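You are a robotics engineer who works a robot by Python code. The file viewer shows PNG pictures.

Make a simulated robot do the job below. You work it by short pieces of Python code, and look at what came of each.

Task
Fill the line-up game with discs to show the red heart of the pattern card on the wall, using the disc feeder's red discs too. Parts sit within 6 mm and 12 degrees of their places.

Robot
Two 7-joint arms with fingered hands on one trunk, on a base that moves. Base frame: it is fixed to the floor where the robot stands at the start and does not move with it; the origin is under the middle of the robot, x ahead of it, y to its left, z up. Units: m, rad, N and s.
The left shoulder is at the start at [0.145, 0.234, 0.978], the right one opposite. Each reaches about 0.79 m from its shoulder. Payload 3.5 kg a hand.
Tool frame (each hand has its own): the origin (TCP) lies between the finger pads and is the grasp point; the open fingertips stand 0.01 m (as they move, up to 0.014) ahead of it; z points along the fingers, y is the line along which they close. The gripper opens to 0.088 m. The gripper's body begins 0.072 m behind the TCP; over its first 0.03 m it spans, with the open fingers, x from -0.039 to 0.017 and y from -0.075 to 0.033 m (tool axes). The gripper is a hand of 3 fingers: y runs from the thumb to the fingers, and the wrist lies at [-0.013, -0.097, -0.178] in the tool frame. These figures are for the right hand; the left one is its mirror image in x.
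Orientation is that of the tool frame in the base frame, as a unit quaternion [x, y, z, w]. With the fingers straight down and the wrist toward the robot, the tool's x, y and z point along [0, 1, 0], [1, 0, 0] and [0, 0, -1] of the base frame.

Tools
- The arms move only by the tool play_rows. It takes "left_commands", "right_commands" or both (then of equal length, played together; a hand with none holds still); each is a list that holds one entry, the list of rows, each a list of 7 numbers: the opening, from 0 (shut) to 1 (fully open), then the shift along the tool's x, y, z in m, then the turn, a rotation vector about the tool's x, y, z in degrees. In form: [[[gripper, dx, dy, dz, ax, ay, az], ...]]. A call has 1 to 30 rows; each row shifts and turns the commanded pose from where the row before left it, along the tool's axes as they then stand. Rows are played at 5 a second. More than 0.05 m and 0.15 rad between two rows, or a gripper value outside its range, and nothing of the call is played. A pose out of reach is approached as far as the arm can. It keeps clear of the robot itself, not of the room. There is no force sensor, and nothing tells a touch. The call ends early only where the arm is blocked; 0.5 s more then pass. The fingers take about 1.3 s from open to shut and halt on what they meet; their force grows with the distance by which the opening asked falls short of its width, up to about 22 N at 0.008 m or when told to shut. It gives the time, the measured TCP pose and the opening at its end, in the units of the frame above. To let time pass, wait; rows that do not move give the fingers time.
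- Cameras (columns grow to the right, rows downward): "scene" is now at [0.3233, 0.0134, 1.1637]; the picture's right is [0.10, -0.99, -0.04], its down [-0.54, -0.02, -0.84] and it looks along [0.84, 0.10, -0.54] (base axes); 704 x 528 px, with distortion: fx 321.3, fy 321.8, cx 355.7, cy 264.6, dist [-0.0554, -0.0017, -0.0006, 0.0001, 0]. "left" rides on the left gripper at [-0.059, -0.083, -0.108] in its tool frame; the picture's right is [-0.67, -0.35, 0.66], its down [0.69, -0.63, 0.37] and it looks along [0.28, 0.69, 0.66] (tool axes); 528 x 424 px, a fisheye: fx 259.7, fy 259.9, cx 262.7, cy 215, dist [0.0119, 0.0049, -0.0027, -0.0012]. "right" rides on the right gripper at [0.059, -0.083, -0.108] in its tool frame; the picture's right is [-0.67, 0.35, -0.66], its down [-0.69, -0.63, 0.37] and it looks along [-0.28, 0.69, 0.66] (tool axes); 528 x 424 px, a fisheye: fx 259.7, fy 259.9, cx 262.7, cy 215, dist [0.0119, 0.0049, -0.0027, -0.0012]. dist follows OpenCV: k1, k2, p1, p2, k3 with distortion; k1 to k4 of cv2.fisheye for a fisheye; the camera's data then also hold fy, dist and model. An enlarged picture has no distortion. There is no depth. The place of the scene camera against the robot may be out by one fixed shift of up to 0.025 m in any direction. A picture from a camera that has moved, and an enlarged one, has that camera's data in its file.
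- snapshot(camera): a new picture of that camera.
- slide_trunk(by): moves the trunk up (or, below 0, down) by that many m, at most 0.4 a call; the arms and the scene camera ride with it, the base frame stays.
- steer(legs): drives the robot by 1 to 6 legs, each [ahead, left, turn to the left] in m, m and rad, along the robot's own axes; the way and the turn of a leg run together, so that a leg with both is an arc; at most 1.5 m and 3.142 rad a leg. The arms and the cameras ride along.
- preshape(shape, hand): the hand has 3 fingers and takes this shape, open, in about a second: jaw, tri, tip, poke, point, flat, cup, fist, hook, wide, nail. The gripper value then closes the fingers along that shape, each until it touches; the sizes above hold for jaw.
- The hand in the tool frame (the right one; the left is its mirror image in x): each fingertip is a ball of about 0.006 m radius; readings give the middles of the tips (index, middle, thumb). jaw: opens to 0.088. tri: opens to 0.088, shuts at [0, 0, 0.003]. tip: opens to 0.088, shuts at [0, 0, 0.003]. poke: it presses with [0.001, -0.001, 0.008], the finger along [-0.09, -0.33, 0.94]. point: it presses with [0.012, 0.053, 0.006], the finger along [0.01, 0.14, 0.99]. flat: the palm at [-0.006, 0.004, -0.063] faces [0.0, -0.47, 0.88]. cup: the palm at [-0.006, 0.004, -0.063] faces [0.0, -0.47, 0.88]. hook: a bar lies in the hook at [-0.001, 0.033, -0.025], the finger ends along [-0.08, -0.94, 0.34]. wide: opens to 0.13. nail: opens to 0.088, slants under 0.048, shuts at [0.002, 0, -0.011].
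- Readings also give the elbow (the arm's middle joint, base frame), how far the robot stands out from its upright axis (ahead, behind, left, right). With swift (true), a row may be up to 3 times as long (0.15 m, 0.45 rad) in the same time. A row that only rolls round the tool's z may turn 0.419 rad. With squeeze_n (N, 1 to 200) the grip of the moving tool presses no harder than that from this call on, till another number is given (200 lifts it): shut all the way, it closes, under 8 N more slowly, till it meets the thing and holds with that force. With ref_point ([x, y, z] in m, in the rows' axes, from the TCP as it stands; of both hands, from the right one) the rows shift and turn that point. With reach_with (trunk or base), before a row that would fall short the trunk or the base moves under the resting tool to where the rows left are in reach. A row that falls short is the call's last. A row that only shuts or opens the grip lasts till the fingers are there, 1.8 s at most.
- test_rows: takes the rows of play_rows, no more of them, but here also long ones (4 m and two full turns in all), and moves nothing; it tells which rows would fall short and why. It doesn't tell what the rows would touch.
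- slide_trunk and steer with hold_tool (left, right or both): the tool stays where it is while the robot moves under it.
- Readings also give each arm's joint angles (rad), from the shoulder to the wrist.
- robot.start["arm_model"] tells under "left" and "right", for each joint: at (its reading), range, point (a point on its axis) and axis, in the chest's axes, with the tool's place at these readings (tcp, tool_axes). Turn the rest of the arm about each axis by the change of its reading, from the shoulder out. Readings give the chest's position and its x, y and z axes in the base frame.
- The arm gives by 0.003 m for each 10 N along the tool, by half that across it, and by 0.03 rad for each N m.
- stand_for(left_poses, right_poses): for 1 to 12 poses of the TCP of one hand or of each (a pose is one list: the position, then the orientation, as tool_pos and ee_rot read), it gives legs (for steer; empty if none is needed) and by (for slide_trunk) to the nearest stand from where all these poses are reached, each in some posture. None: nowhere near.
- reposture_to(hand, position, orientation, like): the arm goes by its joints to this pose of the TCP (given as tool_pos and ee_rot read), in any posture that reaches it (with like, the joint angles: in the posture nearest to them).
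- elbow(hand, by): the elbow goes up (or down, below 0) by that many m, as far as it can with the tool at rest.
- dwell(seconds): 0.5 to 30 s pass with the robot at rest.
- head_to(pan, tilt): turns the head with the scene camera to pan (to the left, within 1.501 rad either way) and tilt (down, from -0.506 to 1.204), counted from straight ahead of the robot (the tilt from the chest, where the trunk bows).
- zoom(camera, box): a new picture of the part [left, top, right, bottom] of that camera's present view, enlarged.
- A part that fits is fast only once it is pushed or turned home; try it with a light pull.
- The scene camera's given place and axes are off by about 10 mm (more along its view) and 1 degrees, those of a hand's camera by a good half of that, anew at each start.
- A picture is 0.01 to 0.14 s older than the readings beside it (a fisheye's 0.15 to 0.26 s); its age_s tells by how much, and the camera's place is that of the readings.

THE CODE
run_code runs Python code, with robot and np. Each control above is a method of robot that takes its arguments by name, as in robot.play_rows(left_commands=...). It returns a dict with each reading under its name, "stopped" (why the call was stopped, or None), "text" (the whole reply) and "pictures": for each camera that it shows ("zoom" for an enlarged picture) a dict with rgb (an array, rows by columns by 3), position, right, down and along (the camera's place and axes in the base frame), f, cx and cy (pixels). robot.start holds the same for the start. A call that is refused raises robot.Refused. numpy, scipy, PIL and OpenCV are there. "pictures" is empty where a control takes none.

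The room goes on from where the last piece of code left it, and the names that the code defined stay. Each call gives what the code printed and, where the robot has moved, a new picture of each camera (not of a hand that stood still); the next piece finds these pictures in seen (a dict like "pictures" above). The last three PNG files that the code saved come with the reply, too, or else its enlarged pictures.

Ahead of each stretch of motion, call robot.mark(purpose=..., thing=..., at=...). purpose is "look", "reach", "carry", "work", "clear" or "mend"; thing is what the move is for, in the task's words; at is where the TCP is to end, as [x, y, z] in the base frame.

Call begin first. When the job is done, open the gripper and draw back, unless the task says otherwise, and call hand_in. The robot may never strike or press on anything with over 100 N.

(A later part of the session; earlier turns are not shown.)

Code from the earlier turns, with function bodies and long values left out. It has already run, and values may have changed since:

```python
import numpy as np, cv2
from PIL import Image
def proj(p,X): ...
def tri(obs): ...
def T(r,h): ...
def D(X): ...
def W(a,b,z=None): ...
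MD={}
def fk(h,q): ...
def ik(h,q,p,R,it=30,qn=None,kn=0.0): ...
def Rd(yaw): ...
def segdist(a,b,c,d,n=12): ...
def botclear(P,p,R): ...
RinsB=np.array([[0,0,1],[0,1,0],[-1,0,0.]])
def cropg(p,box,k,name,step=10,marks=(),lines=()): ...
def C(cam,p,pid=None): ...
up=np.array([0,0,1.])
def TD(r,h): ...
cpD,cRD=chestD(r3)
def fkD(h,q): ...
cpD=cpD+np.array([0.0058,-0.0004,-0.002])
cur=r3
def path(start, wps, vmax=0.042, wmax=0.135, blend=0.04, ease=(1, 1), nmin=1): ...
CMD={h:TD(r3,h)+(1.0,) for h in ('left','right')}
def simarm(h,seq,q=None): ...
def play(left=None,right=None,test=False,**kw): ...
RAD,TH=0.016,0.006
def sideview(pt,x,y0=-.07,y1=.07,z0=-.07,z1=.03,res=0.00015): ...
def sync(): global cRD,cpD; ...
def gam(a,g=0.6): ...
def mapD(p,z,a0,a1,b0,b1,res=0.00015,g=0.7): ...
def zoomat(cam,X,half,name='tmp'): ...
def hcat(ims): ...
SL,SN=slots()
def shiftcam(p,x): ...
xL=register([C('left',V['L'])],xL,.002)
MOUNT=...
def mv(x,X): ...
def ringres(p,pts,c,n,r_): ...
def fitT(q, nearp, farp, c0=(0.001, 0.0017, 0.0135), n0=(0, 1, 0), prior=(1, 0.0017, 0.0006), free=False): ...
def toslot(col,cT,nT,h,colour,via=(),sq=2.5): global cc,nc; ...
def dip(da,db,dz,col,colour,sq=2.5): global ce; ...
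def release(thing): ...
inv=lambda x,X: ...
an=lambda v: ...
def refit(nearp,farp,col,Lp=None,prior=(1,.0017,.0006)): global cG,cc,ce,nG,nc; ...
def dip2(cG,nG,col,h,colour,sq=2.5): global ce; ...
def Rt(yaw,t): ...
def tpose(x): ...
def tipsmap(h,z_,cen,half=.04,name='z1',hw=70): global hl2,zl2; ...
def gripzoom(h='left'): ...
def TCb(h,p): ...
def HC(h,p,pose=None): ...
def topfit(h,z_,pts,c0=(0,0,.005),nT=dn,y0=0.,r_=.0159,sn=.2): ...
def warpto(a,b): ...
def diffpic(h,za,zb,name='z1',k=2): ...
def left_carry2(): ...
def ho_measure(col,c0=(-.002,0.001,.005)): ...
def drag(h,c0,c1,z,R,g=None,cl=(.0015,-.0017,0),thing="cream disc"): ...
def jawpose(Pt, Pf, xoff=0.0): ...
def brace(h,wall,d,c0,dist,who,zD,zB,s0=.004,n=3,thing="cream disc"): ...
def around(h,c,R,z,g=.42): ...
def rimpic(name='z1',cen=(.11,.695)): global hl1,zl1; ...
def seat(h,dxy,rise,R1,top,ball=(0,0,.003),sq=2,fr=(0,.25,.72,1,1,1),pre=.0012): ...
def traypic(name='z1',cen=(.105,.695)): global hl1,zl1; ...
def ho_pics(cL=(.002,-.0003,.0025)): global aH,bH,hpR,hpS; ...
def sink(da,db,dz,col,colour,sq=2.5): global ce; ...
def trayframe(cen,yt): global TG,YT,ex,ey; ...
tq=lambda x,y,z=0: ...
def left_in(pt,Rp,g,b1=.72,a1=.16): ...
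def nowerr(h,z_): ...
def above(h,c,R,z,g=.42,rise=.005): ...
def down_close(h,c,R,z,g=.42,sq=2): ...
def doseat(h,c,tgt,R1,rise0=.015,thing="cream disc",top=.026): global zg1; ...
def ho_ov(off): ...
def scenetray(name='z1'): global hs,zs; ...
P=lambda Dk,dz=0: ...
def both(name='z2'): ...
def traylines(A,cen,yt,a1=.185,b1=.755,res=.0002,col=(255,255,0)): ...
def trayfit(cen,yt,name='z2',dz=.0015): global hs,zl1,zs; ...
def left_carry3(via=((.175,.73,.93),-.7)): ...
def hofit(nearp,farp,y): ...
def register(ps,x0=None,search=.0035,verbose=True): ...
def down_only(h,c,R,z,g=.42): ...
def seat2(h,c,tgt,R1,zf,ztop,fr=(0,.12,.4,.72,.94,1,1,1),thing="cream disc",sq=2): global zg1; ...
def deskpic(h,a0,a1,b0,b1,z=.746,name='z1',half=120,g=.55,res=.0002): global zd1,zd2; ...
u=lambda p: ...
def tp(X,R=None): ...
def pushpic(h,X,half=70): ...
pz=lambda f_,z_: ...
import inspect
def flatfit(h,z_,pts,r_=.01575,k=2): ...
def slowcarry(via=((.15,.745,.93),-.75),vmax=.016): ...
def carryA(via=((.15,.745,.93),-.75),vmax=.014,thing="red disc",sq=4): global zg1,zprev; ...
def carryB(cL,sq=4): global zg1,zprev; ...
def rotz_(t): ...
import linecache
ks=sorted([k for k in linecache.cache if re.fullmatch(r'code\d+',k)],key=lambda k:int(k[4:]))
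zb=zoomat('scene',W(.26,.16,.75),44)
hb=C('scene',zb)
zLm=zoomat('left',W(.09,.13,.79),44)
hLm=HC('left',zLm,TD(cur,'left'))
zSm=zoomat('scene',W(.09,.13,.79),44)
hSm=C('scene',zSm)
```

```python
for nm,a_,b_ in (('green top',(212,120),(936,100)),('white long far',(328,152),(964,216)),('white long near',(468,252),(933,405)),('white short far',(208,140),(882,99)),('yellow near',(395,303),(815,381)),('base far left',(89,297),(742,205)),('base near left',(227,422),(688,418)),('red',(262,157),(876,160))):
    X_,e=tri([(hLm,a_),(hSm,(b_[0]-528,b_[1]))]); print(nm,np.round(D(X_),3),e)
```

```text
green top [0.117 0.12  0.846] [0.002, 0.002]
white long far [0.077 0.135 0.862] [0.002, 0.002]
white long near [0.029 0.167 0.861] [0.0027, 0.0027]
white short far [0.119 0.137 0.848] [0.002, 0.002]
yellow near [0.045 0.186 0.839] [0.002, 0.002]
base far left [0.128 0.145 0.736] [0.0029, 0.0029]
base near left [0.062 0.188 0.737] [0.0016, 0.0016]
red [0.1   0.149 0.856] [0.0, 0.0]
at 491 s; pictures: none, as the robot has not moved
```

```python
LEGO=[(np.array([.035,.165,.852]),np.array([.115,.125,.845]),.02),(np.array([.045,.18,.83]),np.array([.115,.135,.83]),.015)]
def legoclear(P,p,R,h='right'):
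    sx=1 if h=='right' else -1
    caps=[(P[1],P[3],.06),(P[3],P[5],.05),(P[5],P[6],.045),(P[6],p+R@np.array([-.01*sx,-.03,-.08]),.045),(p+R@np.array([.059*sx,-.083,-.108]),p+R@np.array([.05*sx,-.1,-.15]),.03)]
    return min(segdist(a,b,c,d)-r1-r2 for a,b,r1 in caps for c,d,r2 in LEGO)
def sweep(h,p,R,q0,n=30,st=.12):
    rng=MD[h]['rng']; pp,RR=cRD.T@(np.array(p)-cpD),cRD.T@R; q,e=ik(h,q0,pp,RR,it=80); out=[]
    if e>1e-3: print('no',e); return out
    for sg in (1,-1):
        qq=q.copy(); prev=None
        for k in range(n):
            pc,Rc,P,A=fk(h,qq); Pw=P@cRD.T+cpD; out.append((qq.copy(),Pw[3],legoclear(Pw,np.array(p),R,h),np.minimum(qq-rng[:,0],rng[:,1]-qq).min(),botclear(Pw,np.array(p),R)))
            J=np.concatenate([np.cross(A,pc-P).T,A.T]); nv=np.linalg.svd(J)[2][-1]
            if prev is None: nv*=sg
            elif nv@prev<0: nv=-nv
            prev=nv; q2,e=ik(h,qq+st*nv,pp,RR)
            if e>1e-3 or np.linalg.norm(q2-qq)<st*.3: break
            qq=q2
    out.sort(key=lambda o:o[1][2]); return out
RB=RinsB@rotz_(.09)
for col in (2,3,4):
    pi_=SL[col-1]+np.array([-.004,0,.013]); print('col',col)
    for q0 in ([.39,.2,.2,1.37,2.0,-.93,-2.68],[.49,.75,-.57,1.38,-.05,.47,-.74]):
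        for o in sweep('right',pi_,RB,q0,st=.2)[::3]: print('  ',np.round(o[0],2),np.round(o[1],3),'lego %.3f mg %.2f'%(o[2],o[3]))
        print()
for P_ in ((.28,.13,.752),(.26,.165,.752),(.286,.32,.749)):
    s_=path(CMD['left'],[((P_[0],P_[1]+.03,.9),Rd(-1.3),.4),(P_,Rd(-1.51),.4)],vmax=.02); simarm('left',s_)
```

```text
col 2
   [ 0.4   0.08  0.22  1.45  1.75 -0.95 -2.62] [-0.069  0.163  0.915] lego 0.004 mg 0.39
   [ 0.38  0.17  0.11  1.45  1.82 -0.84 -2.65] [-0.072  0.139  0.917] lego 0.011 mg 0.35
   [ 0.5  -0.17  0.59  1.46  1.59 -1.3  -2.58] [-0.048  0.233  0.926] lego 0.013 mg 0.23
   [ 0.39  0.42 -0.18  1.45  2.11 -0.54 -2.83] [-0.071  0.076  0.937] lego 0.026 mg 0.18
   [ 0.41  0.52 -0.31  1.45  2.31 -0.43 -2.98] [-0.067  0.053  0.951] lego 0.033 mg 0.02

   [ 0.4   0.05  0.26  1.45 -1.94  0.99  0.01] [-0.067  0.171  0.915] lego 0.003 mg 0.46
   [ 0.38  0.21  0.07  1.45 -1.7   0.79  0.07] [-0.073  0.13   0.919] lego 0.013 mg 0.61
   [ 0.5  -0.16  0.57  1.45 -2.26  1.28 -0.15] [-0.049  0.23   0.925] lego 0.012 mg 0.24
   [ 0.39  0.43 -0.19  1.45 -1.3   0.53  0.04] [-0.071  0.075  0.938] lego 0.027 mg 0.83
   [ 0.65 -0.32  0.9   1.46 -2.56  1.54 -0.35] [-0.024  0.276  0.95 ] lego 0.038 mg 0.08
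   [ 0.44  0.58 -0.39  1.45 -0.83  0.37 -0.18] [-0.063  0.039  0.961] lego 0.037 mg 0.98
   [ 0.48  0.68 -0.53  1.45 -0.37  0.31 -0.5 ] [-0.055  0.019  0.98 ] lego 0.044 mg 1.06
   [ 0.52  0.73 -0.62  1.46 -0.07  0.3  -0.74] [-0.049  0.01   0.992] lego 0.048 mg 1.06
   [ 0.58  0.8  -0.75  1.46  0.38  0.32 -1.11] [-0.039 -0.003  1.011] lego 0.053 mg 1.05
   [ 0.68  0.88 -0.95  1.46  0.79  0.42 -1.46] [-0.024 -0.014  1.037] lego 0.059 mg 1.05
   [ 0.86  0.96 -1.26  1.47  1.12  0.61 -1.71] [ 0.002 -0.021  1.078] lego 0.065 mg 1.04
   [ 1.11  0.99 -1.67  1.47  1.32  0.87 -1.85] [ 0.035 -0.013  1.124] lego 0.066 mg 0.90
   [ 1.37  0.92 -2.09  1.47  1.45  1.16 -1.9 ] [0.07  0.015 1.167] lego 0.066 mg 0.47
   [ 1.58  0.74 -2.5   1.46  1.58  1.48 -1.92] [0.103 0.066 1.2  ] lego 0.066 mg 0.07

col 3
   [ 0.44  0.06  0.39  1.41  1.77 -1.13 -2.59] [-0.059  0.167  0.919] lego 0.008 mg 0.41
   [ 0.39  0.23  0.16  1.4   1.91 -0.91 -2.66] [-0.07   0.121  0.922] lego 0.023 mg 0.34
   [ 0.38  0.32  0.06  1.4   2.   -0.81 -2.71] [-0.073  0.099  0.927] lego 0.028 mg 0.29
   [ 0.39  0.47 -0.13  1.4   2.21 -0.63 -2.86] [-0.074  0.062  0.943] lego 0.039 mg 0.15
   [ 0.4   0.55 -0.24  1.41  2.38 -0.54 -2.98] [-0.071  0.042  0.955] lego 0.046 mg 0.02
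   [ 0.89 -0.33  1.34  1.43  1.43 -1.86 -2.57] [0.019 0.283 0.985] lego 0.046 mg 0.07
   [ 1.17 -0.33  1.79  1.43  1.29 -2.1  -2.64] [0.056 0.298 1.034] lego 0.061 mg 0.07
   [ 1.42 -0.23  2.22  1.42  1.07 -2.26 -2.78] [0.091 0.29  1.089] lego 0.071 mg 0.17
   [ 1.57 -0.07  2.55  1.41  0.8  -2.3  -2.98] [0.115 0.264 1.134] lego 0.074 mg 0.02

   [ 0.43  0.08  0.36  1.41 -1.95  1.1  -0.05] [-0.061  0.161  0.918] lego 0.010 mg 0.48
   [ 0.39  0.23  0.16  1.41 -1.71  0.91  0.  ] [-0.07   0.121  0.922] lego 0.023 mg 0.63
   [ 0.53 -0.11  0.67  1.41 -2.28  1.39 -0.2 ] [-0.039  0.215  0.928] lego 0.010 mg 0.29
   [ 0.38  0.45 -0.1   1.4  -1.3   0.65 -0.02] [-0.074  0.067  0.94 ] lego 0.038 mg 0.85
   [ 0.7  -0.26  1.    1.42 -2.6   1.64 -0.4 ] [-0.011  0.257  0.953] lego 0.032 mg 0.15
   [ 0.42  0.62 -0.33  1.41 -0.84  0.48 -0.21] [-0.069  0.029  0.965] lego 0.050 mg 1.02
   [ 0.86 -0.32  1.28  1.43 -2.84  1.83 -0.58] [0.014 0.28  0.979] lego 0.044 mg 0.02
   [ 0.49  0.77 -0.56  1.41 -0.22  0.4  -0.62] [-0.057 -0.001  0.996] lego 0.061 mg 1.10
   [ 0.53  0.83 -0.67  1.41  0.07  0.4  -0.85] [-0.05  -0.011  1.011] lego 0.064 mg 1.10
   [ 0.63  0.91 -0.86  1.42  0.5   0.46 -1.19] [-0.037 -0.024  1.038] lego 0.070 mg 1.09
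   [ 0.78  1.   -1.15  1.43  0.87  0.6  -1.48] [-0.016 -0.032  1.073] lego 0.073 mg 1.09
   [ 1.01  1.04 -1.53  1.43  1.13  0.82 -1.67] [ 0.013 -0.029  1.115] lego 0.074 mg 1.04
   [ 1.27  1.01 -1.95  1.43  1.31  1.08 -1.78] [ 0.047 -0.01   1.156] lego 0.074 mg 0.61
   [ 1.49  0.87 -2.37  1.42  1.45  1.38 -1.84] [0.082 0.029 1.19 ] lego 0.074 mg 0.19

col 4
   [ 0.45  0.13  0.44  1.35  1.85 -1.2  -2.59] [-0.053  0.146  0.924] lego 0.021 mg 0.41
   [ 0.4   0.29  0.21  1.35  2.01 -0.99 -2.68] [-0.067  0.104  0.928] lego 0.039 mg 0.33
   [ 0.39  0.37  0.11  1.34  2.1  -0.89 -2.73] [-0.071  0.083  0.934] lego 0.045 mg 0.27
   [ 0.67 -0.14  0.96  1.36  1.62 -1.64 -2.53] [-0.009  0.222  0.947] lego 0.024 mg 0.26
   [ 0.4   0.58 -0.17  1.34  2.44 -0.65 -2.97] [-0.073  0.034  0.96 ] lego 0.063 mg 0.03
   [ 1.   -0.24  1.53  1.37  1.42 -2.02 -2.55] [0.043 0.263 1.001] lego 0.052 mg 0.16
   [ 1.25 -0.2   1.97  1.36  1.23 -2.24 -2.63] [0.081 0.268 1.054] lego 0.071 mg 0.20
   [ 1.46 -0.06  2.37  1.36  0.94 -2.35 -2.82] [0.11  0.249 1.108] lego 0.085 mg 0.19

   [ 0.46  0.12  0.45  1.35 -1.96  1.21 -0.12] [-0.053  0.148  0.924] lego 0.020 mg 0.52
   [ 0.41  0.26  0.25  1.35 -1.71  1.02 -0.06] [-0.065  0.111  0.927] lego 0.036 mg 0.66
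   [ 0.57 -0.06  0.76  1.36 -2.31  1.48 -0.26] [-0.027  0.197  0.934] lego 0.014 mg 0.35
   [ 0.39  0.47 -0.02  1.34 -1.3   0.77 -0.08] [-0.073  0.059  0.945] lego 0.054 mg 0.87
   [ 0.74 -0.18  1.09  1.36 -2.64  1.74 -0.45] [0.003 0.235 0.957] lego 0.032 mg 0.22
   [ 0.41  0.65 -0.27  1.35 -0.85  0.6  -0.25] [-0.072  0.02   0.971] lego 0.068 mg 1.05
   [ 0.44  0.74 -0.41  1.35 -0.54  0.53 -0.42] [-0.067  0.001  0.989] lego 0.075 mg 1.14
   [ 0.51  0.86 -0.61  1.35 -0.09  0.5  -0.73] [-0.057 -0.019  1.015] lego 0.082 mg 1.16
   [ 0.57  0.92 -0.76  1.36  0.2   0.52 -0.94] [-0.049 -0.029  1.034] lego 0.086 mg 1.16
   [ 0.71  1.01 -1.03  1.36  0.6   0.61 -1.24] [-0.031 -0.039  1.067] lego 0.089 mg 1.15
   [ 0.91  1.08 -1.38  1.37  0.91  0.79 -1.48] [-0.007 -0.041  1.105] lego 0.090 mg 1.15
   [ 1.15  1.07 -1.8   1.37  1.13  1.01 -1.63] [ 0.024 -0.029  1.144] lego 0.090 mg 0.77
   [ 1.39  0.98 -2.23  1.36  1.3   1.28 -1.73] [ 0.059 -0.     1.178] lego 0.090 mg 0.34
   [ 1.53  0.85 -2.55  1.35  1.43  1.52 -1.78] [0.086 0.035 1.196] lego 0.090 mg 0.02

left 26 rows; bottle -0.014 margin 0.02 err 0.1181 |q6| 0.74 dq 0.33 [ 1.17 -0.38 -1.18  0.12  1.86 -0.74 -0.85] elbow [0.04 0.48 1.05]
left 25 rows; bottle -0.023 margin 0.02 err 0.0719 |q6| 0.77 dq 0.36 [ 1.21 -0.38 -1.    0.07  1.72 -0.77 -0.89] elbow [0.04 0.48 1.06]
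left 19 rows; bottle -0.068 margin 0.34 err 0.0001 |q6| 1.14 dq 0.13 [ 0.97 -0.06 -0.59  0.63  1.36 -1.14 -0.75] elbow [0.07 0.58 1.01]
at 491 s; pictures: none, as the robot has not moved
```

```python
pr,Rr=TD(cur,'right'); zf=zoomat('left',W(*(pr+up*.02)),44); qf=shiftcam(C('left',zf),xL)
def toolc(q,h):
    t,R=T(cur,h); o=dict(q); o['position']=R.T@(q['position']-t)
    for k in ('right','down','along'): o[k]=R.T@q[k]
    return o
pt_=toolc(qf,'right'); print(np.round(pt_['position'],3),cur['right_fingertips'])
A=sideview(pt_,0.0,y0=-.06,y1=.06,z0=-.07,z1=.02,res=.00015)
pl,Rl=TD(cur,'left'); zf2=zoomat('scene',W(*(pl-Rl[:,2]*.02)),44); pt2=toolc(C('scene',zf2),'left'); print(np.round(pt2['position'],3),cur['left_fingertips'])
B_=sideview(pt2,-.003,y0=-.06,y1=.06,z0=-.07,z1=.02,res=.00015)
Image.fromarray(hcat([A,B_])).save('z1.png')
```

```text
[ 0.291 -0.148 -0.228] [[0.0002, 0.0186, 0.0038], [-0.0076, -0.0028, -0.04], [-0.0001, -0.0189, 0.0029]]
[-0.428 -0.214  0.008] [[-0.0046, 0.0271, 0.0041], [0.0103, 0.0269, 0.0041], [-0.0002, -0.0263, 0.0034]]
at 491 s; pictures: z1.png
```

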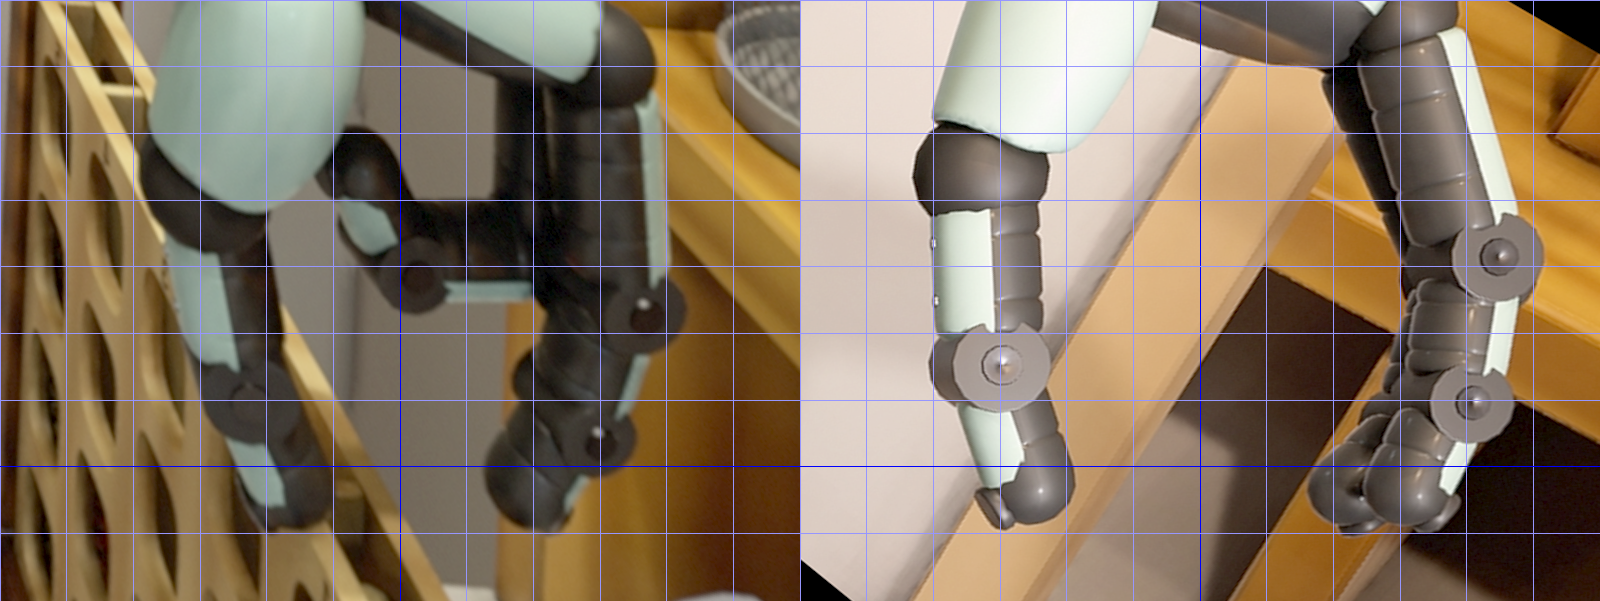

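```python
sync(); q0=np.array(cur['right_joint angles'])
Rt5=Rt(.95,.15); t5=np.array([.2415,.164,.7525])
qq,e=ik('right',[.5,.75,-.5,1.45,-1.6,1.1,2.6],cRD.T@(t5+up*.03-cpD),cRD.T@Rt5,it=80); print(np.round(qq,2),e)
for o in sweep('right',t5+up*.03,Rt5,qq,st=.2)[::3]: print('  ',np.round(o[0],2),np.round(o[1],3),'lego %.3f mg %.2f'%(o[2],o[3]))
print()
for o in sweep('right',np.array([.26,.165,.753]),Rd(1.63),[.6,.7,-.5,1.1,-1.2,1.6,2.0],st=.2)[::3]: print('  ',np.round(o[0],2),np.round(o[1],3),'lego %.3f mg %.2f'%(o[2],o[3]))
print(robot.start['arm_model']['right'])
```

```text
[ 0.57  0.9  -0.7   1.43 -1.87  1.08  2.12] 3.4208367494290943e-06
   [ 0.4   0.31  0.13  1.42 -2.84  1.86  1.59] [-0.067  0.101  0.929] lego 0.019 mg 0.02
   [ 0.4   0.49 -0.09  1.42 -2.54  1.64  1.8 ] [-0.07   0.055  0.948] lego 0.019 mg 0.33
   [ 0.45  0.71 -0.38  1.42 -2.2   1.36  1.99] [-0.064  0.009  0.984] lego 0.019 mg 0.67
   [ 0.57  0.9  -0.7   1.43 -1.87  1.08  2.12] [-0.047 -0.024  1.029] lego 0.019 mg 0.88
   [ 0.69  0.99 -0.94  1.44 -1.65  0.91  2.16] [-0.032 -0.036  1.061] lego 0.019 mg 0.84
   [ 0.9   1.07 -1.31  1.44 -1.31  0.68  2.13] [-0.007 -0.041  1.105] lego 0.019 mg 0.87
   [ 1.11  1.09 -1.64  1.45 -0.92  0.52  1.98] [ 0.018 -0.033  1.14 ] lego 0.019 mg 0.92
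   [ 1.27  1.06 -1.91  1.44 -0.5   0.43  1.71] [ 0.038 -0.021  1.166] lego 0.019 mg 0.65
   [ 1.4   1.01 -2.13  1.44 -0.06  0.41  1.39] [ 0.055 -0.005  1.184] lego 0.019 mg 0.44
   [ 1.51  0.94 -2.34  1.43  0.37  0.44  1.05] [0.073 0.015 1.201] lego 0.019 mg 0.23
   [ 1.6   0.84 -2.55  1.43  0.72  0.54  0.77] [0.091 0.042 1.214] lego 0.019 mg 0.02

   [ 0.62  0.35  0.01  1.   -2.82  2.    0.79] [-0.005  0.1    0.966] lego 0.042 mg 0.04
   [ 0.64  0.51 -0.3   1.   -2.42  1.78  0.97] [-0.004  0.065  0.984] lego 0.053 mg 0.44
   [ 0.71  0.66 -0.63  1.01 -2.02  1.56  1.09] [0.004 0.036 1.012] lego 0.053 mg 0.84
   [ 0.79  0.74 -0.86  1.01 -1.76  1.41  1.13] [0.014 0.023 1.034] lego 0.053 mg 0.98
   [ 0.94  0.82 -1.23  1.02 -1.37  1.21  1.13] [0.032 0.014 1.069] lego 0.053 mg 0.98
   [ 1.11  0.85 -1.6   1.02 -0.97  1.06  1.05] [0.053 0.019 1.102] lego 0.053 mg 0.96
   [ 1.27  0.81 -1.96  1.02 -0.56  0.97  0.89] [0.074 0.034 1.13 ] lego 0.053 mg 0.61
   [ 1.4   0.73 -2.3   1.01 -0.14  0.95  0.68] [0.094 0.058 1.151] lego 0.053 mg 0.27
{'at': [1.69716, 1.72369, -0.53983, 2.08567, -2.15758, 2.01428, -2.94402], 'range': [[-1.15192, 2.96706], [-0.40143, 2.56563], [-2.56563, 2.56563], [0.03491, 2.51327], [-2.86234, 2.86234], [-2.86234, 2.86234], [-3.00197, 3.00197]], 'point': [[0.0353, -0.1727, 0.0], [0.055, -0.2335, 0.0216], [0.068, -0.3184, 0.0497], [0.1096, -0.5065, 0.1398], [0.1436, -0.4556, 0.2137], [0.1962, -0.3077, 0.3284], [0.2434, -0.3077, 0.3001]], 'axis': [[-0.0014, -0.9553, 0.2958], [0.1302, -0.2934, -0.9471], [0.1439, -0.9395, 0.3109], [-0.9085, -0.0009, 0.418], [0.2707, 0.7608, 0.5898], [0.3413, 0.8489, -0.4036], [0.8574, -0.0002, -0.5146]], 'slides': [False, False, False, False, False, False, False], 'tcp': [0.3527, -0.2951, 0.1999], 'tool_axes': [[-0.0001, 1.0, -0.0005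], [0.927, 0.0003, 0.375], [0.375, -0.0004, -0.927]]}
at 491 s; pictures: none, as the robot has not moved
```

```python
pl,Rl=TD(cur,'left'); Xc=pl+Rl@np.array([-.059,-.083,-.108]); zc=zoomat('scene',W(*Xc),50); hc=C('scene',zc)
t_,M_=MOUNT['left']
def camcube(h,p,R,hw=(.015,.015),d=(-.03,.0)):
    t_,M_=MOUNT[h]; return np.array([p+R@(t_+M_@np.array([sx*hw[0],sy*hw[1],dz])) for dz in d for sx,sy in ((1,1),(1,-1),(-1,-1),(-1,1))])
cu=camcube('left',pl,Rl); U=proj(hc,np.array([W(*x) for x in cu]))
L=[U[[0,1,2,3,0]],U[[4,5,6,7,4]]]+[U[[i,i+4]] for i in range(4)]
Image.fromarray(cropg(dict(rgb=gam(zc['rgb'],.6)),(0,0,704,525),1.5,None,lines=L)).save('z1.png')
LP=np.array([(.121,.116,.85),(.123,.139,.852),(.104,.151,.86),(.081,.131,.866),(.103,.115,.845)])
for yaw,t in ((.95,.15),(.95,.25),(-.83,-.2)):
    R=Rt(yaw,t); cu=camcube('right',t5,R); print(yaw,t,np.round(cu.mean(0),3),'min a %.3f min z %.3f'%(cu[:,0].min(),cu[:,2].min()),'corner dist %.3f'%np.linalg.norm(cu[:,None]-LP[None],axis=2).min(), np.round(R[:,2],2))
```

```text
0.95 0.15 [0.151 0.114 0.879] min a 0.128 min z 0.853 corner dist 0.026 [-0.12  0.09 -0.99]
0.95 0.25 [0.161 0.107 0.882] min a 0.139 min z 0.857 corner dist 0.038 [-0.2   0.14 -0.97]
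-0.83 -0.2 [0.241 0.291 0.855] min a 0.222 min z 0.832 corner dist 0.167 [-0.15 -0.13 -0.98]
at 491 s; pictures: z1.png
```

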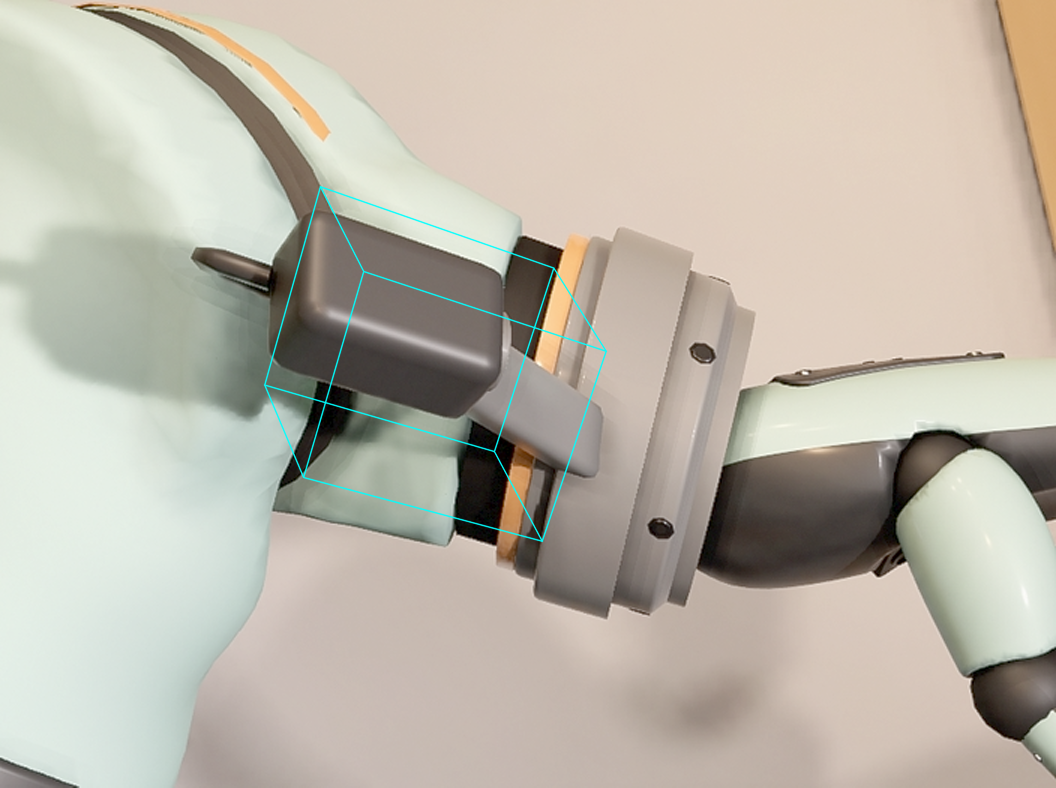

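```python
from scipy.interpolate import CubicSpline
def jpath(h,qs,n,g):
    qs=np.array(qs,float); s_=np.concatenate([[0],np.cumsum(np.linalg.norm(np.diff(qs,axis=0),axis=1))]); cs=CubicSpline(s_/s_[-1],qs,bc_type='natural')
    return [(*fkD(h,cs(t))[:2],g) for t in np.linspace(0,1,n+1)[1:]]
def ikD(h,p,R,q): q,e=ik(h,q,cRD.T@(np.array(p)-cpD),cRD.T@R,it=80); assert e<1e-3,e; return q
def trace(h,seq,q=None,every=1):
    q=np.array(cur[h+'_joint angles'] if q is None else q,float); ml=9; rng=MD[h]['rng']; mm=9; mdq=0; me=0
    for i,(p,R,g) in enumerate(seq):
        q0=q; q,e=ik(h,q,cRD.T@(p-cpD),cRD.T@R); P=fkD(h,q)[2]; lc=legoclear(P,p,R,h); ml=min(ml,lc); mm=min(mm,np.minimum(q-rng[:,0],rng[:,1]-q).min()); mdq=max(mdq,np.abs(q-q0).max()); me=max(me,e)
        if every and i%every==0: print(i,np.round(p,3),'z',np.round(R[:,2],2),'y',np.round(R[:,1],2),np.round(q,2),'elb',np.round(P[3],2),'lego %.3f bot %.3f'%(lc,botclear(P,p,R)))
    print(h,len(seq),'rows lego %.3f margin %.2f dq %.2f err %.4f'%(ml,mm,mdq,me),np.round(q,2),'elbow',np.round(P[3],2)); return q
Rt5=Rt(.95,.2); p0,R0,_=CMD['right']
qa=ikD('right',p0+np.array([-.04,-.01,.035]),R0,q0); qe=ikD('right',t5+up*.08,Rt5,[.6,.95,-.75,1.5,-1.87,1.08,2.12]); print(np.round(qa,2),np.round(qe,2))
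for t in np.linspace(0,1,9):
    p,R,P=fkD('right',qa+(qe-qa)*t); print(round(t,2),np.round(p,3),np.round(R[:,2],2),np.round(R[:,1],2),np.round(P[3],2))
```

```text
[ 0.9   0.62 -0.55  1.71  1.09 -1.83  1.36] [ 0.63  0.99 -0.71  1.52 -1.8   1.16  2.18]
0.0 [0.353 0.243 0.978] [ 0.04 -0.   -1.  ] [ 1.   -0.05  0.04] [0.05 0.06 1.05]
0.12 [0.404 0.225 0.998] [ 0.35  0.11 -0.93] [ 0.92 -0.22  0.32] [0.04 0.04 1.05]
0.25 [0.439 0.213 1.032] [ 0.61  0.18 -0.77] [ 0.78 -0.27  0.56] [0.03 0.03 1.05]
0.38 [0.449 0.217 1.062] [ 0.76  0.28 -0.59] [ 0.65 -0.19  0.74] [0.02 0.02 1.05]
0.5 [0.435 0.237 1.068] [ 0.76  0.42 -0.49] [ 0.55 -0.01  0.84] [0.01 0.   1.05]
0.62 [0.403 0.259 1.039] [ 0.64  0.54 -0.54] [0.5  0.24 0.83] [-0.01 -0.01  1.05]
0.75 [0.357 0.261 0.976] [ 0.43  0.55 -0.72] [0.51 0.51 0.69] [-0.02 -0.02  1.05]
0.88 [0.303 0.23  0.899] [ 0.15  0.39 -0.91] [0.55 0.73 0.41] [-0.03 -0.03  1.05]
1.0 [0.241 0.164 0.832] [-0.16  0.12 -0.98] [0.58 0.81 0.  ] [-0.04 -0.04  1.06]
at 491 s; pictures: none, as the robot has not moved
```

```python
qm=(qa+qe)/2; qm[0]=.45; qm[3]=1.80; qm[1]=.78; qm[2]=-.55
sj=jpath('right',[qa,qm,qe],16,.34)
s0=[(p0+np.array([-.004,0,.012]),R0,.26),(p0+np.array([-.02,-.005,.027]),R0,.28)]
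K=s0+[(*fkD('right',qa)[:2],.3)]+sj+[(t5+up*.03,Rt5,.42)]
seqF=path(CMD['right'],K,vmax=.035,wmax=.13,blend=.01)
seqF=[(p,R,.42 if i>2 else .26) for i,(p,R,g) in enumerate(seqF)]
q=trace('right',seqF); play(right=seqF,test=True)
```

```text
0 [0.389 0.252 0.953] z [ 0.04 -0.   -1.  ] y [ 1.   -0.05  0.04] [ 0.95  0.55 -0.6   1.51  0.99 -1.67  1.25] elb [0.06 0.08 1.05] lego 0.134 bot 0.208
1 [0.366 0.246 0.973] z [ 0.04 -0.   -1.  ] y [ 1.   -0.05  0.04] [ 0.93  0.6  -0.56  1.64  1.06 -1.78  1.32] elb [0.05 0.06 1.05] lego 0.139 bot 0.203
2 [0.358 0.239 0.973] z [ 0.09  0.03 -1.  ] y [ 0.99 -0.09  0.09] [ 0.87  0.63 -0.54  1.73  1.01 -1.76  1.38] elb [0.04 0.05 1.04] lego 0.137 bot 0.202
3 [0.367 0.232 0.966] z [ 0.19  0.09 -0.98] y [ 0.97 -0.16  0.17] [ 0.81  0.63 -0.53  1.74  0.87 -1.62  1.41] elb [0.03 0.05 1.03] lego 0.130 bot 0.207
4 [0.375 0.225 0.961] z [ 0.29  0.14 -0.95] y [ 0.94 -0.22  0.25] [ 0.74  0.64 -0.51  1.76  0.73 -1.48  1.44] elb [0.01 0.04 1.02] lego 0.126 bot 0.212
5 [0.381 0.219 0.959] z [ 0.39  0.19 -0.9 ] y [ 0.9  -0.27  0.34] [ 0.68  0.64 -0.5   1.77  0.57 -1.32  1.46] elb [-0.    0.04  1.01] lego 0.120 bot 0.216
6 [0.384 0.214 0.96 ] z [ 0.5   0.23 -0.84] y [ 0.86 -0.29  0.43] [ 0.61  0.65 -0.49  1.79  0.42 -1.15  1.49] elb [-0.02  0.03  1.  ] lego 0.111 bot 0.219
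7 [0.384 0.212 0.964] z [ 0.58  0.28 -0.76] y [ 0.81 -0.29  0.51] [ 0.55  0.65 -0.47  1.8   0.26 -0.96  1.5 ] elb [-0.04  0.03  0.99] lego 0.102 bot 0.220
8 [0.38  0.214 0.969] z [ 0.65  0.33 -0.69] y [ 0.76 -0.26  0.59] [ 0.49  0.66 -0.45  1.81  0.12 -0.77  1.51] elb [-0.05  0.02  0.98] lego 0.093 bot 0.219
9 [0.372 0.221 0.974] z [ 0.68  0.39 -0.62] y [ 0.72 -0.21  0.66] [ 0.44  0.67 -0.44  1.81 -0.   -0.58  1.49] elb [-0.06  0.02  0.97] lego 0.086 bot 0.217
10 [0.362 0.231 0.977] z [ 0.68  0.46 -0.57] y [ 0.69 -0.13  0.71] [ 0.41  0.69 -0.45  1.8  -0.09 -0.39  1.46] elb [-0.07  0.01  0.97] lego 0.081 bot 0.215
11 [0.35  0.242 0.976] z [ 0.65  0.52 -0.55] y [ 0.66 -0.04  0.75] [ 0.41  0.73 -0.48  1.79 -0.14 -0.23  1.42] elb [-0.08  0.    0.98] lego 0.078 bot 0.215
12 [0.337 0.254 0.971] z [ 0.61  0.58 -0.55] y [0.63 0.07 0.77] [ 0.42  0.78 -0.53  1.78 -0.17 -0.08  1.38] elb [-0.08 -0.01  0.99] lego 0.077 bot 0.218
13 [0.324 0.263 0.962] z [ 0.54  0.61 -0.57] y [0.61 0.18 0.77] [ 0.46  0.85 -0.61  1.76 -0.18  0.04  1.35] elb [-0.07 -0.02  1.01] lego 0.078 bot 0.223
14 [0.311 0.269 0.949] z [ 0.46  0.63 -0.62] y [0.6  0.3  0.75] [ 0.52  0.92 -0.71  1.74 -0.2   0.14  1.34] elb [-0.06 -0.03  1.03] lego 0.081 bot 0.230
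15 [0.299 0.27  0.933] z [ 0.38  0.62 -0.68] y [0.58 0.41 0.7 ] [ 0.6   1.   -0.84  1.71 -0.22  0.22  1.35] elb [-0.05 -0.04  1.05] lego 0.085 bot 0.241
16 [0.288 0.267 0.916] z [ 0.3   0.59 -0.75] y [0.57 0.51 0.64] [ 0.7   1.06 -0.98  1.69 -0.25  0.29  1.38] elb [-0.04 -0.05  1.08] lego 0.086 bot 0.253
17 [0.277 0.259 0.898] z [ 0.21  0.54 -0.81] y [0.57 0.61 0.56] [ 0.81  1.11 -1.14  1.67 -0.3   0.34  1.42] elb [-0.02 -0.05  1.1 ] lego 0.078 bot 0.265
18 [0.268 0.245 0.881] z [ 0.13  0.47 -0.87] y [0.56 0.69 0.46] [ 0.93  1.14 -1.31  1.64 -0.35  0.39  1.49] elb [-0.01 -0.05  1.12] lego 0.070 bot 0.277
19 [0.26  0.228 0.865] z [ 0.05  0.39 -0.92] y [0.56 0.75 0.35] [ 1.06  1.16 -1.48  1.61 -0.41  0.43  1.57] elb [ 0.   -0.05  1.15] lego 0.065 bot 0.289
20 [0.253 0.207 0.851] z [-0.03  0.29 -0.96] y [0.57 0.79 0.23] [ 1.17  1.17 -1.64  1.58 -0.48  0.46  1.67] elb [ 0.01 -0.04  1.17] lego 0.062 bot 0.303
21 [0.246 0.183 0.84 ] z [-0.1   0.19 -0.98] y [0.58 0.81 0.1 ] [ 1.29  1.16 -1.79  1.56 -0.55  0.5   1.77] elb [ 0.02 -0.04  1.19] lego 0.064 bot 0.320
22 [0.242 0.164 0.825] z [-0.16  0.12 -0.98] y [0.58 0.81 0.  ] [ 1.34  1.14 -1.89  1.51 -0.6   0.53  1.83] elb [ 0.03 -0.03  1.19] lego 0.059 bot 0.332
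23 [0.241 0.164 0.794] z [-0.16  0.12 -0.98] y [0.58 0.81 0.  ] [ 1.26  1.08 -1.85  1.43 -0.58  0.52  1.77] elb [ 0.03 -0.02  1.17] lego 0.033 bot 0.338
24 [0.241 0.164 0.782] z [-0.16  0.12 -0.98] y [ 0.58  0.81 -0.  ] [ 1.23  1.06 -1.84  1.4  -0.58  0.53  1.75] elb [ 0.03 -0.02  1.16] lego 0.024 bot 0.340
right 25 rows lego 0.024 margin 0.67 dq 0.19 err 0.0001 [ 1.23  1.06 -1.84  1.4  -0.58  0.53  1.75] elbow [ 0.03 -0.02  1.16]
TEST every row is in reach
right fingertips at the last pose, as now bent (base frame): [[1.34, -0.49, 0.78], [1.355, -0.511, 0.821], [1.34, -0.526, 0.781]]
at 491 s; pictures: scene
```

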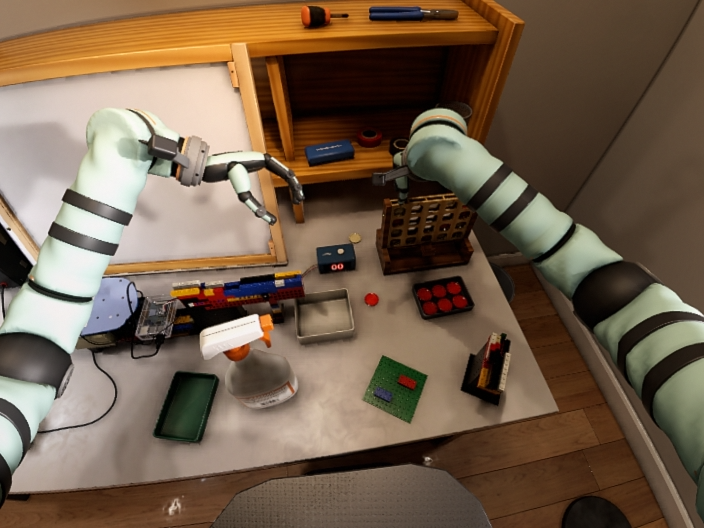

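```python
def mkF(qm_,qe_,qx=None):
    sj=jpath('right',[qa,qm_]+([] if qx is None else [qx])+[qe_],16,.34)
    K=s0+[(*fkD('right',qa)[:2],.3)]+sj+[(t5+up*.03,Rt5,.42)]
    s_=path(CMD['right'],K,vmax=.035,wmax=.135,blend=.01); return [(p,R,.42 if i>2 else .26) for i,(p,R,g) in enumerate(s_)]
def cycle(q,cols=(3,2,4),ev=0):
    cur_=(t5+up*.03,Rt5,.42); pk=np.array([.29,.212,.767])
    for col in cols:
        s1=path(cur_,[(pk+np.array([-.04,-.03,.07]),Rd(1.63),.4),(pk,Rd(1.63),.4)],vmax=.03,wmax=.13); q=trace('right',s1,q,0)
        pi_=SL[col-1]+np.array([-.004,0,.02])
        s2=path(s1[-1],[(pk+up*.03,Rd(1.63),0),(pi_+np.array([-.045,0,.012]),RB,0),(pi_,RB,0)],vmax=.012,wmax=.06); q=trace('right',s2,q,ev); cur_=s2[-1]
for q5m,q6m in ((-.35,-.33),(-.9,-.3),(-1.3,-.3),(-1.6,-.1)):
    qm=(qa+qe)/2; qm[0]=.55; qm[3]=1.85; qm[1]=.78; qm[2]=-.55; qm[7-1]=1.77+(-.35-q5m)*.5; qm[4]=q5m; qm[5]=q6m
    sF=mkF(qm,qe); P_=np.array([s_[0] for s_ in sF]); print(q5m,'max a %.3f max b %.3f'%(P_[:,0].max(),P_[:,1].max()),'min z at a>.34: %.3f'%P_[2:][P_[2:,0]>.34][:,2].min(),end=' '); q=trace('right',sF,None,0)
    if q5m==-.35: cycle(q)
print('mid elbow'); cycle(ikD('right',t5+up*.03,Rt5,[.57,.9,-.7,1.43,-1.87,1.08,2.12]))
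```

```text
-0.35 max a 0.394 max b 0.295 min z at a>.34: 0.978 right 25 rows lego 0.024 margin 0.62 dq 0.19 err 0.0001 [ 1.25  1.05 -1.88  1.39 -0.51  0.51  1.7 ] elbow [ 0.04 -0.02  1.16]
right 10 rows lego 0.027 margin 0.69 dq 0.15 err 0.0001 [ 1.26  0.71 -1.81  0.93 -0.75  1.02  1.05] elbow [0.09 0.06 1.12]
right 35 rows lego 0.051 margin 0.75 dq 0.11 err 0.0001 [ 0.4   0.58 -0.26  1.43 -1.02  0.51 -0.09] elbow [-0.07  0.04  0.96]
right 17 rows lego 0.057 margin 0.83 dq 0.27 err 0.0001 [ 1.17  0.73 -1.59  0.93 -1.01  1.08  1.13] elbow [0.08 0.05 1.1 ]
right 35 rows lego 0.042 margin 0.73 dq 0.07 err 0.0001 [ 0.91  0.99 -1.32  1.49 -1.63 -0.64  1.72] elbow [ 0.01 -0.02  1.09]
right 17 rows lego 0.065 margin 0.02 dq 0.37 err 0.2639 [ 1.76  0.48 -2.55  1.28 -1.9  -0.85  2.98] elbow [0.13 0.16 1.23]
right 35 rows lego 0.062 margin 0.02 dq 0.13 err 0.2634 [ 1.31  1.05 -2.05  1.39 -1.27 -1.15  2.08] elbow [ 0.04 -0.02  1.17]
-0.9 max a 0.405 max b 0.285 min z at a>.34: 0.980 right 28 rows lego 0.024 margin 0.64 dq 0.17 err 0.0001 [ 0.93  1.06 -1.36  1.4  -1.19  0.71  2.05] elbow [ 0.   -0.04  1.11]
-1.3 max a 0.406 max b 0.279 min z at a>.34: 0.982 right 31 rows lego 0.024 margin 0.02 dq 0.43 err 0.2441 [ 1.74  0.75 -2.55  1.54 -1.7  -0.59  2.98] elbow [0.11 0.08 1.25]
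-1.6 max a 0.406 max b 0.293 min z at a>.34: 0.982 right 34 rows lego 0.024 margin 0.02 dq 0.50 err 0.2439 [ 1.74  0.75 -2.55  1.54 -1.7  -0.59  2.98] elbow [0.11 0.08 1.25]
mid elbow
right 10 rows lego 0.027 margin 0.89 dq 0.15 err 0.0001 [ 0.9   0.64 -0.92  0.92 -1.75  1.39  1.2 ] elbow [0.04 0.06 1.04]
right 35 rows lego 0.044 margin 0.79 dq 0.14 err 0.0001 [ 0.39  0.47 -0.13  1.43 -1.28  0.62  0.01] elbow [-0.07  0.06  0.94]
right 17 rows lego 0.049 margin 0.85 dq 0.31 err 0.0001 [ 0.93  0.66 -1.01  0.92 -1.65  1.34  1.2 ] elbow [0.05 0.05 1.05]
right 35 rows lego 0.034 margin 0.75 dq 0.27 err 0.0002 [ 0.4   0.47 -0.23  1.47 -1.26  0.49  0.07] elbow [-0.07  0.07  0.94]
right 17 rows lego 0.040 margin 0.81 dq 0.37 err 0.0002 [ 0.99  0.69 -1.16  0.93 -1.49  1.27  1.2 ] elbow [0.05 0.05 1.06]
right 35 rows lego 0.062 margin 0.82 dq 0.12 err 0.0001 [ 0.39  0.55 -0.12  1.37 -1.15  0.68 -0.09] elbow [-0.07  0.04  0.96]
at 491 s; pictures: none, as the robot has not moved
```

```python
def pickq(h,p,R,q0,zel):
    o=sweep(h,p,R,q0,st=.1); return min(o,key=lambda t:abs(t[1][2]-zel))[0]
def upright(start,q,col,h=.008,zel=.955,vmax=.013,wmax=.06,dT=.0045,bend=0.):
    p,R,_=start; pi_=SL[col-1]+np.array([-dT,0,RAD+h]); pv=pi_+np.array([-.04,0,.006])
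    s0=[(p+up*.002,R,0),(p+up*.006,R,0)]; p1=p+np.array([-.004,0,.03])
    q1=ikD('right',p1,R,q); q2=pickq('right',pv,RB,[.39,.5,-.15,1.43,-1.2,.6,0],zel); qm=(q1+q2)/2; qm[3]+=bend
    sj=jpath('right',[q1,qm,q2],12,0)
    return s0+path(s0[-1],[(p1,R,0)]+sj+[(pi_,RB,0)],vmax=vmax,wmax=wmax,blend=.012,ease=(.6,1))
pk=np.array([.29,.212,.767])
for qs in ([.9,.64,-.92,.92,-1.75,1.39,1.2],[1.08,.7,-1.35,.93,-1.25,1.18,1.15]):
    q=ikD('right',pk,Rd(1.63),qs)
    for col in (2,3,4):
        s_=upright((pk,Rd(1.63),0),q,col,bend=.2); P_=np.array([x[0] for x in s_]); 
        qq=q.copy(); m6=9
        for p,R,g in s_: qq=ikD('right',p,R,qq); m6=min(m6,qq[5])
        print(col,'min q6 %.2f'%m6,'max a below .93: %.3f'%P_[P_[:,2]<.94][:,0].max(),end=' '); trace('right',s_,q,0)
trace('right',s_,q,3)
```

```text
2 min q6 0.53 max a below .93: 0.317 right 42 rows lego 0.032 margin 0.80 dq 0.06 err 0.0002 [ 0.39  0.39 -0.14  1.48 -1.45  0.58  0.13] elbow [-0.07  0.08  0.93]
3 min q6 0.63 max a below .93: 0.318 right 42 rows lego 0.043 margin 0.84 dq 0.06 err 0.0002 [ 0.38  0.43 -0.07  1.44 -1.39  0.67  0.05] elbow [-0.07  0.07  0.94]
4 min q6 0.72 max a below .93: 0.323 right 43 rows lego 0.060 margin 0.88 dq 0.06 err 0.0002 [ 0.38  0.48 -0.02  1.38 -1.34  0.76 -0.02] elbow [-0.07  0.06  0.95]
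2 min q6 0.33 max a below .93: 0.311 right 45 rows lego 0.042 margin 0.84 dq 0.06 err 0.0002 [ 0.42  0.54 -0.31  1.49 -1.1   0.41  0.02] elbow [-0.07  0.05  0.95]
3 min q6 0.43 max a below .93: 0.311 right 46 rows lego 0.054 margin 0.88 dq 0.06 err 0.0002 [ 0.4   0.58 -0.26  1.44 -1.03  0.5  -0.06] elbow [-0.07  0.04  0.96]
4 min q6 0.54 max a below .93: 0.314 right 47 rows lego 0.069 margin 0.90 dq 0.06 err 0.0002 [ 0.4   0.63 -0.22  1.38 -0.97  0.6  -0.14] elbow [-0.07  0.02  0.97]
0 [0.29  0.212 0.769] z [ 0.  0. -1.] y [-0.06  1.    0.  ] [ 1.08  0.72 -1.37  0.94 -1.26  1.17  1.19] elb [0.06 0.05 1.08] lego 0.075 bot 0.309
3 [0.287 0.213 0.791] z [ 0.  0. -1.] y [-0.06  1.    0.  ] [ 1.1   0.79 -1.37  1.05 -1.27  1.16  1.25] elb [0.06 0.03 1.1 ] lego 0.079 bot 0.307
6 [0.28  0.245 0.801] z [ 0.07  0.1  -0.99] y [-0.14  0.99  0.09] [ 1.06  0.8  -1.31  1.15 -1.24  1.11  1.2 ] elb [0.06 0.03 1.09] lego 0.074 bot 0.281
9 [0.274 0.281 0.811] z [ 0.15  0.22 -0.96] y [-0.24  0.96  0.18] [ 1.01  0.79 -1.25  1.23 -1.2   1.05  1.09] elb [0.05 0.03 1.08] lego 0.071 bot 0.251
12 [0.27  0.313 0.828] z [ 0.24  0.34 -0.91] y [-0.32  0.91  0.25] [ 0.96  0.78 -1.17  1.31 -1.17  0.99  0.99] elb [0.04 0.02 1.07] lego 0.075 bot 0.227
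15 [0.27  0.338 0.849] z [ 0.34  0.45 -0.83] y [-0.39  0.87  0.31] [ 0.9   0.78 -1.09  1.39 -1.13  0.94  0.87] elb [0.03 0.02 1.06] lego 0.082 bot 0.205
18 [0.274 0.353 0.874] z [ 0.45  0.53 -0.72] y [-0.45  0.83  0.33] [ 0.83  0.77 -0.99  1.46 -1.09  0.88  0.75] elb [0.02 0.02 1.05] lego 0.084 bot 0.190
21 [0.283 0.356 0.899] z [ 0.56  0.57 -0.6 ] y [-0.48  0.81  0.33] [ 0.76  0.77 -0.89  1.51 -1.06  0.82  0.63] elb [0.01 0.01 1.03] lego 0.086 bot 0.186
24 [0.297 0.346 0.921] z [ 0.68  0.57 -0.47] y [-0.47  0.82  0.31] [ 0.68  0.76 -0.78  1.55 -1.03  0.76  0.5 ] elb [-0.01  0.01  1.02] lego 0.084 bot 0.195
27 [0.314 0.322 0.938] z [ 0.79  0.51 -0.34] y [-0.43  0.86  0.28] [ 0.6   0.76 -0.67  1.57 -1.    0.71  0.38] elb [-0.03  0.01  1.01] lego 0.080 bot 0.215
30 [0.329 0.289 0.949] z [ 0.87  0.42 -0.24] y [-0.37  0.9   0.24] [ 0.52  0.74 -0.56  1.58 -0.99  0.66  0.26] elb [-0.05  0.01  1.  ] lego 0.075 bot 0.241
33 [0.34  0.252 0.953] z [ 0.93  0.32 -0.16] y [-0.28  0.94  0.2 ] [ 0.45  0.73 -0.46  1.59 -0.97  0.62  0.17] elb [-0.07  0.    0.99] lego 0.071 bot 0.268
36 [0.347 0.215 0.955] z [ 0.97  0.21 -0.1 ] y [-0.19  0.97  0.17] [ 0.39  0.72 -0.37  1.58 -0.97  0.59  0.08] elb [-0.08  0.    0.98] lego 0.069 bot 0.295
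39 [0.35  0.177 0.954] z [ 0.99  0.11 -0.05] y [-0.1   0.99  0.13] [ 0.33  0.71 -0.29  1.58 -0.97  0.56  0.  ] elb [-0.1   0.    0.97] lego 0.071 bot 0.322
42 [0.353 0.142 0.952] z [ 1.    0.01 -0.  ] y [-0.01  1.    0.09] [ 0.29  0.68 -0.21  1.56 -0.97  0.54 -0.07] elb [-0.11  0.01  0.97] lego 0.074 bot 0.348
45 [0.386 0.138 0.946] z [ 1. -0. -0.] y [0.   1.   0.09] [ 0.39  0.64 -0.22  1.4  -0.97  0.59 -0.14] elb [-0.08  0.02  0.97] lego 0.073 bot 0.364
right 47 rows lego 0.069 margin 0.90 dq 0.06 err 0.0002 [ 0.4   0.63 -0.22  1.38 -0.97  0.6  -0.14] elbow [-0.07  0.02  0.97]
at 491 s; pictures: none, as the robot has not moved
```

```python
for q5m in (-.7,-.8,-.9,-1.0):
    qm=(qa+qe)/2; qm[0]=.50; qm[3]=1.85; qm[1]=.74; qm[2]=-.5; qm[6]=1.77+(-.35-q5m)*.5; qm[4]=q5m; qm[5]=-.28
    sF=mkF(qm,qe); P_=np.array([s_[0] for s_ in sF]); print(q5m,'max a %.3f max b %.3f'%(P_[:,0].max(),P_[:,1].max()),'min z at a>.34: %.3f'%P_[2:][P_[2:,0]>.34][:,2].min(),end=' '); q=trace('right',sF,None,0)
    if q5m==-.8: seqF=sF
trace('right',seqF,None,2); o=play(right=seqF,test=True); print([k for k in o.keys()])
```

```text
-0.7 max a 0.399 max b 0.288 min z at a>.34: 0.979 right 27 rows lego 0.024 margin 0.64 dq 0.18 err 0.0001 [ 1.08  1.07 -1.6   1.4  -0.91  0.6   1.93] elbow [ 0.02 -0.03  1.13]
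-0.8 max a 0.401 max b 0.286 min z at a>.34: 0.979 right 28 rows lego 0.024 margin 0.64 dq 0.17 err 0.0001 [ 1.01  1.07 -1.47  1.4  -1.06  0.66  2.  ] elbow [ 0.01 -0.03  1.12]
-0.9 max a 0.402 max b 0.284 min z at a>.34: 0.980 right 28 rows lego 0.024 margin 0.63 dq 0.18 err 0.0001 [ 0.9   1.06 -1.3   1.4  -1.25  0.74  2.06] elbow [-0.   -0.04  1.1 ]
-1.0 max a 0.403 max b 0.283 min z at a>.34: 0.980 right 29 rows lego 0.024 margin 0.63 dq 0.18 err 0.0002 [ 0.78  1.02 -1.08  1.39 -1.46  0.86  2.1 ] elbow [-0.02 -0.04  1.08]
0 [0.389 0.252 0.953] z [ 0.04 -0.   -1.  ] y [ 1.   -0.05  0.04] [ 0.95  0.55 -0.6   1.51  0.98 -1.66  1.25] elb [0.06 0.08 1.05] lego 0.133 bot 0.208
2 [0.359 0.24  0.979] z [ 0.1   0.02 -1.  ] y [ 0.99 -0.09  0.09] [ 0.88  0.63 -0.55  1.73  1.02 -1.78  1.38] elb [0.04 0.05 1.04] lego 0.139 bot 0.202
4 [0.38  0.227 0.987] z [ 0.3   0.09 -0.95] y [ 0.93 -0.23  0.28] [ 0.81  0.63 -0.52  1.77  0.75 -1.59  1.48] elb [0.03 0.05 1.03] lego 0.131 bot 0.213
6 [0.395 0.215 1.005] z [ 0.52  0.13 -0.84] y [ 0.82 -0.33  0.46] [ 0.73  0.64 -0.5   1.81  0.45 -1.38  1.59] elb [0.01 0.04 1.01] lego 0.125 bot 0.223
8 [0.401 0.208 1.031] z [ 0.71  0.18 -0.68] y [ 0.69 -0.37  0.62] [ 0.64  0.65 -0.48  1.85  0.13 -1.13  1.69] elb [-0.01  0.03  1.  ] lego 0.120 bot 0.226
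10 [0.394 0.215 1.059] z [ 0.83  0.26 -0.49] y [ 0.55 -0.33  0.77] [ 0.56  0.66 -0.46  1.87 -0.21 -0.84  1.79] elb [-0.03  0.03  0.99] lego 0.111 bot 0.221
12 [0.376 0.238 1.07 ] z [ 0.84  0.4  -0.37] y [ 0.47 -0.18  0.87] [ 0.5   0.68 -0.45  1.87 -0.53 -0.51  1.85] elb [-0.05  0.02  0.98] lego 0.105 bot 0.209
14 [0.355 0.266 1.053] z [ 0.76  0.53 -0.39] y [0.44 0.03 0.9 ] [ 0.48  0.72 -0.47  1.84 -0.72 -0.19  1.84] elb [-0.06  0.01  0.99] lego 0.102 bot 0.202
16 [0.335 0.285 1.015] z [ 0.62  0.59 -0.51] y [0.46 0.26 0.85] [ 0.52  0.81 -0.56  1.8  -0.78  0.04  1.79] elb [-0.05 -0.01  1.01] lego 0.105 bot 0.208
18 [0.316 0.284 0.966] z [ 0.46  0.58 -0.67] y [0.49 0.47 0.74] [ 0.61  0.94 -0.74  1.74 -0.8   0.19  1.8 ] elb [-0.04 -0.03  1.04] lego 0.110 bot 0.228
20 [0.296 0.265 0.917] z [ 0.29  0.49 -0.82] y [0.52 0.64 0.56] [ 0.76  1.06 -0.97  1.69 -0.85  0.32  1.86] elb [-0.03 -0.05  1.09] lego 0.099 bot 0.256
22 [0.274 0.23  0.874] z [ 0.1   0.34 -0.93] y [0.55 0.76 0.34] [ 0.92  1.13 -1.22  1.63 -0.93  0.46  1.96] elb [-0.01 -0.05  1.12] lego 0.076 bot 0.286
24 [0.25  0.183 0.842] z [-0.09  0.18 -0.98] y [0.58 0.81 0.09] [ 1.06  1.17 -1.43  1.56 -1.05  0.61  2.08] elb [-0.   -0.05  1.15] lego 0.067 bot 0.319
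26 [0.241 0.164 0.793] z [-0.16  0.12 -0.98] y [0.58 0.81 0.  ] [ 1.03  1.1  -1.48  1.43 -1.07  0.66  2.03] elb [ 0.01 -0.04  1.13] lego 0.032 bot 0.338
right 28 rows lego 0.024 margin 0.64 dq 0.17 err 0.0001 [ 1.01  1.07 -1.47  1.4  -1.06  0.66  2.  ] elbow [ 0.01 -0.03  1.12]
TEST every row is in reach
right fingertips at the last pose, as now bent (base frame): [[1.34, -0.49, 0.779], [1.356, -0.511, 0.821], [1.341, -0.526, 0.78]]
['stopped', 'text', 'every row is in reach', 'right fingertips at the last pose, as now bent (base frame)', 'pictures']
at 491 s; pictures: scene
```

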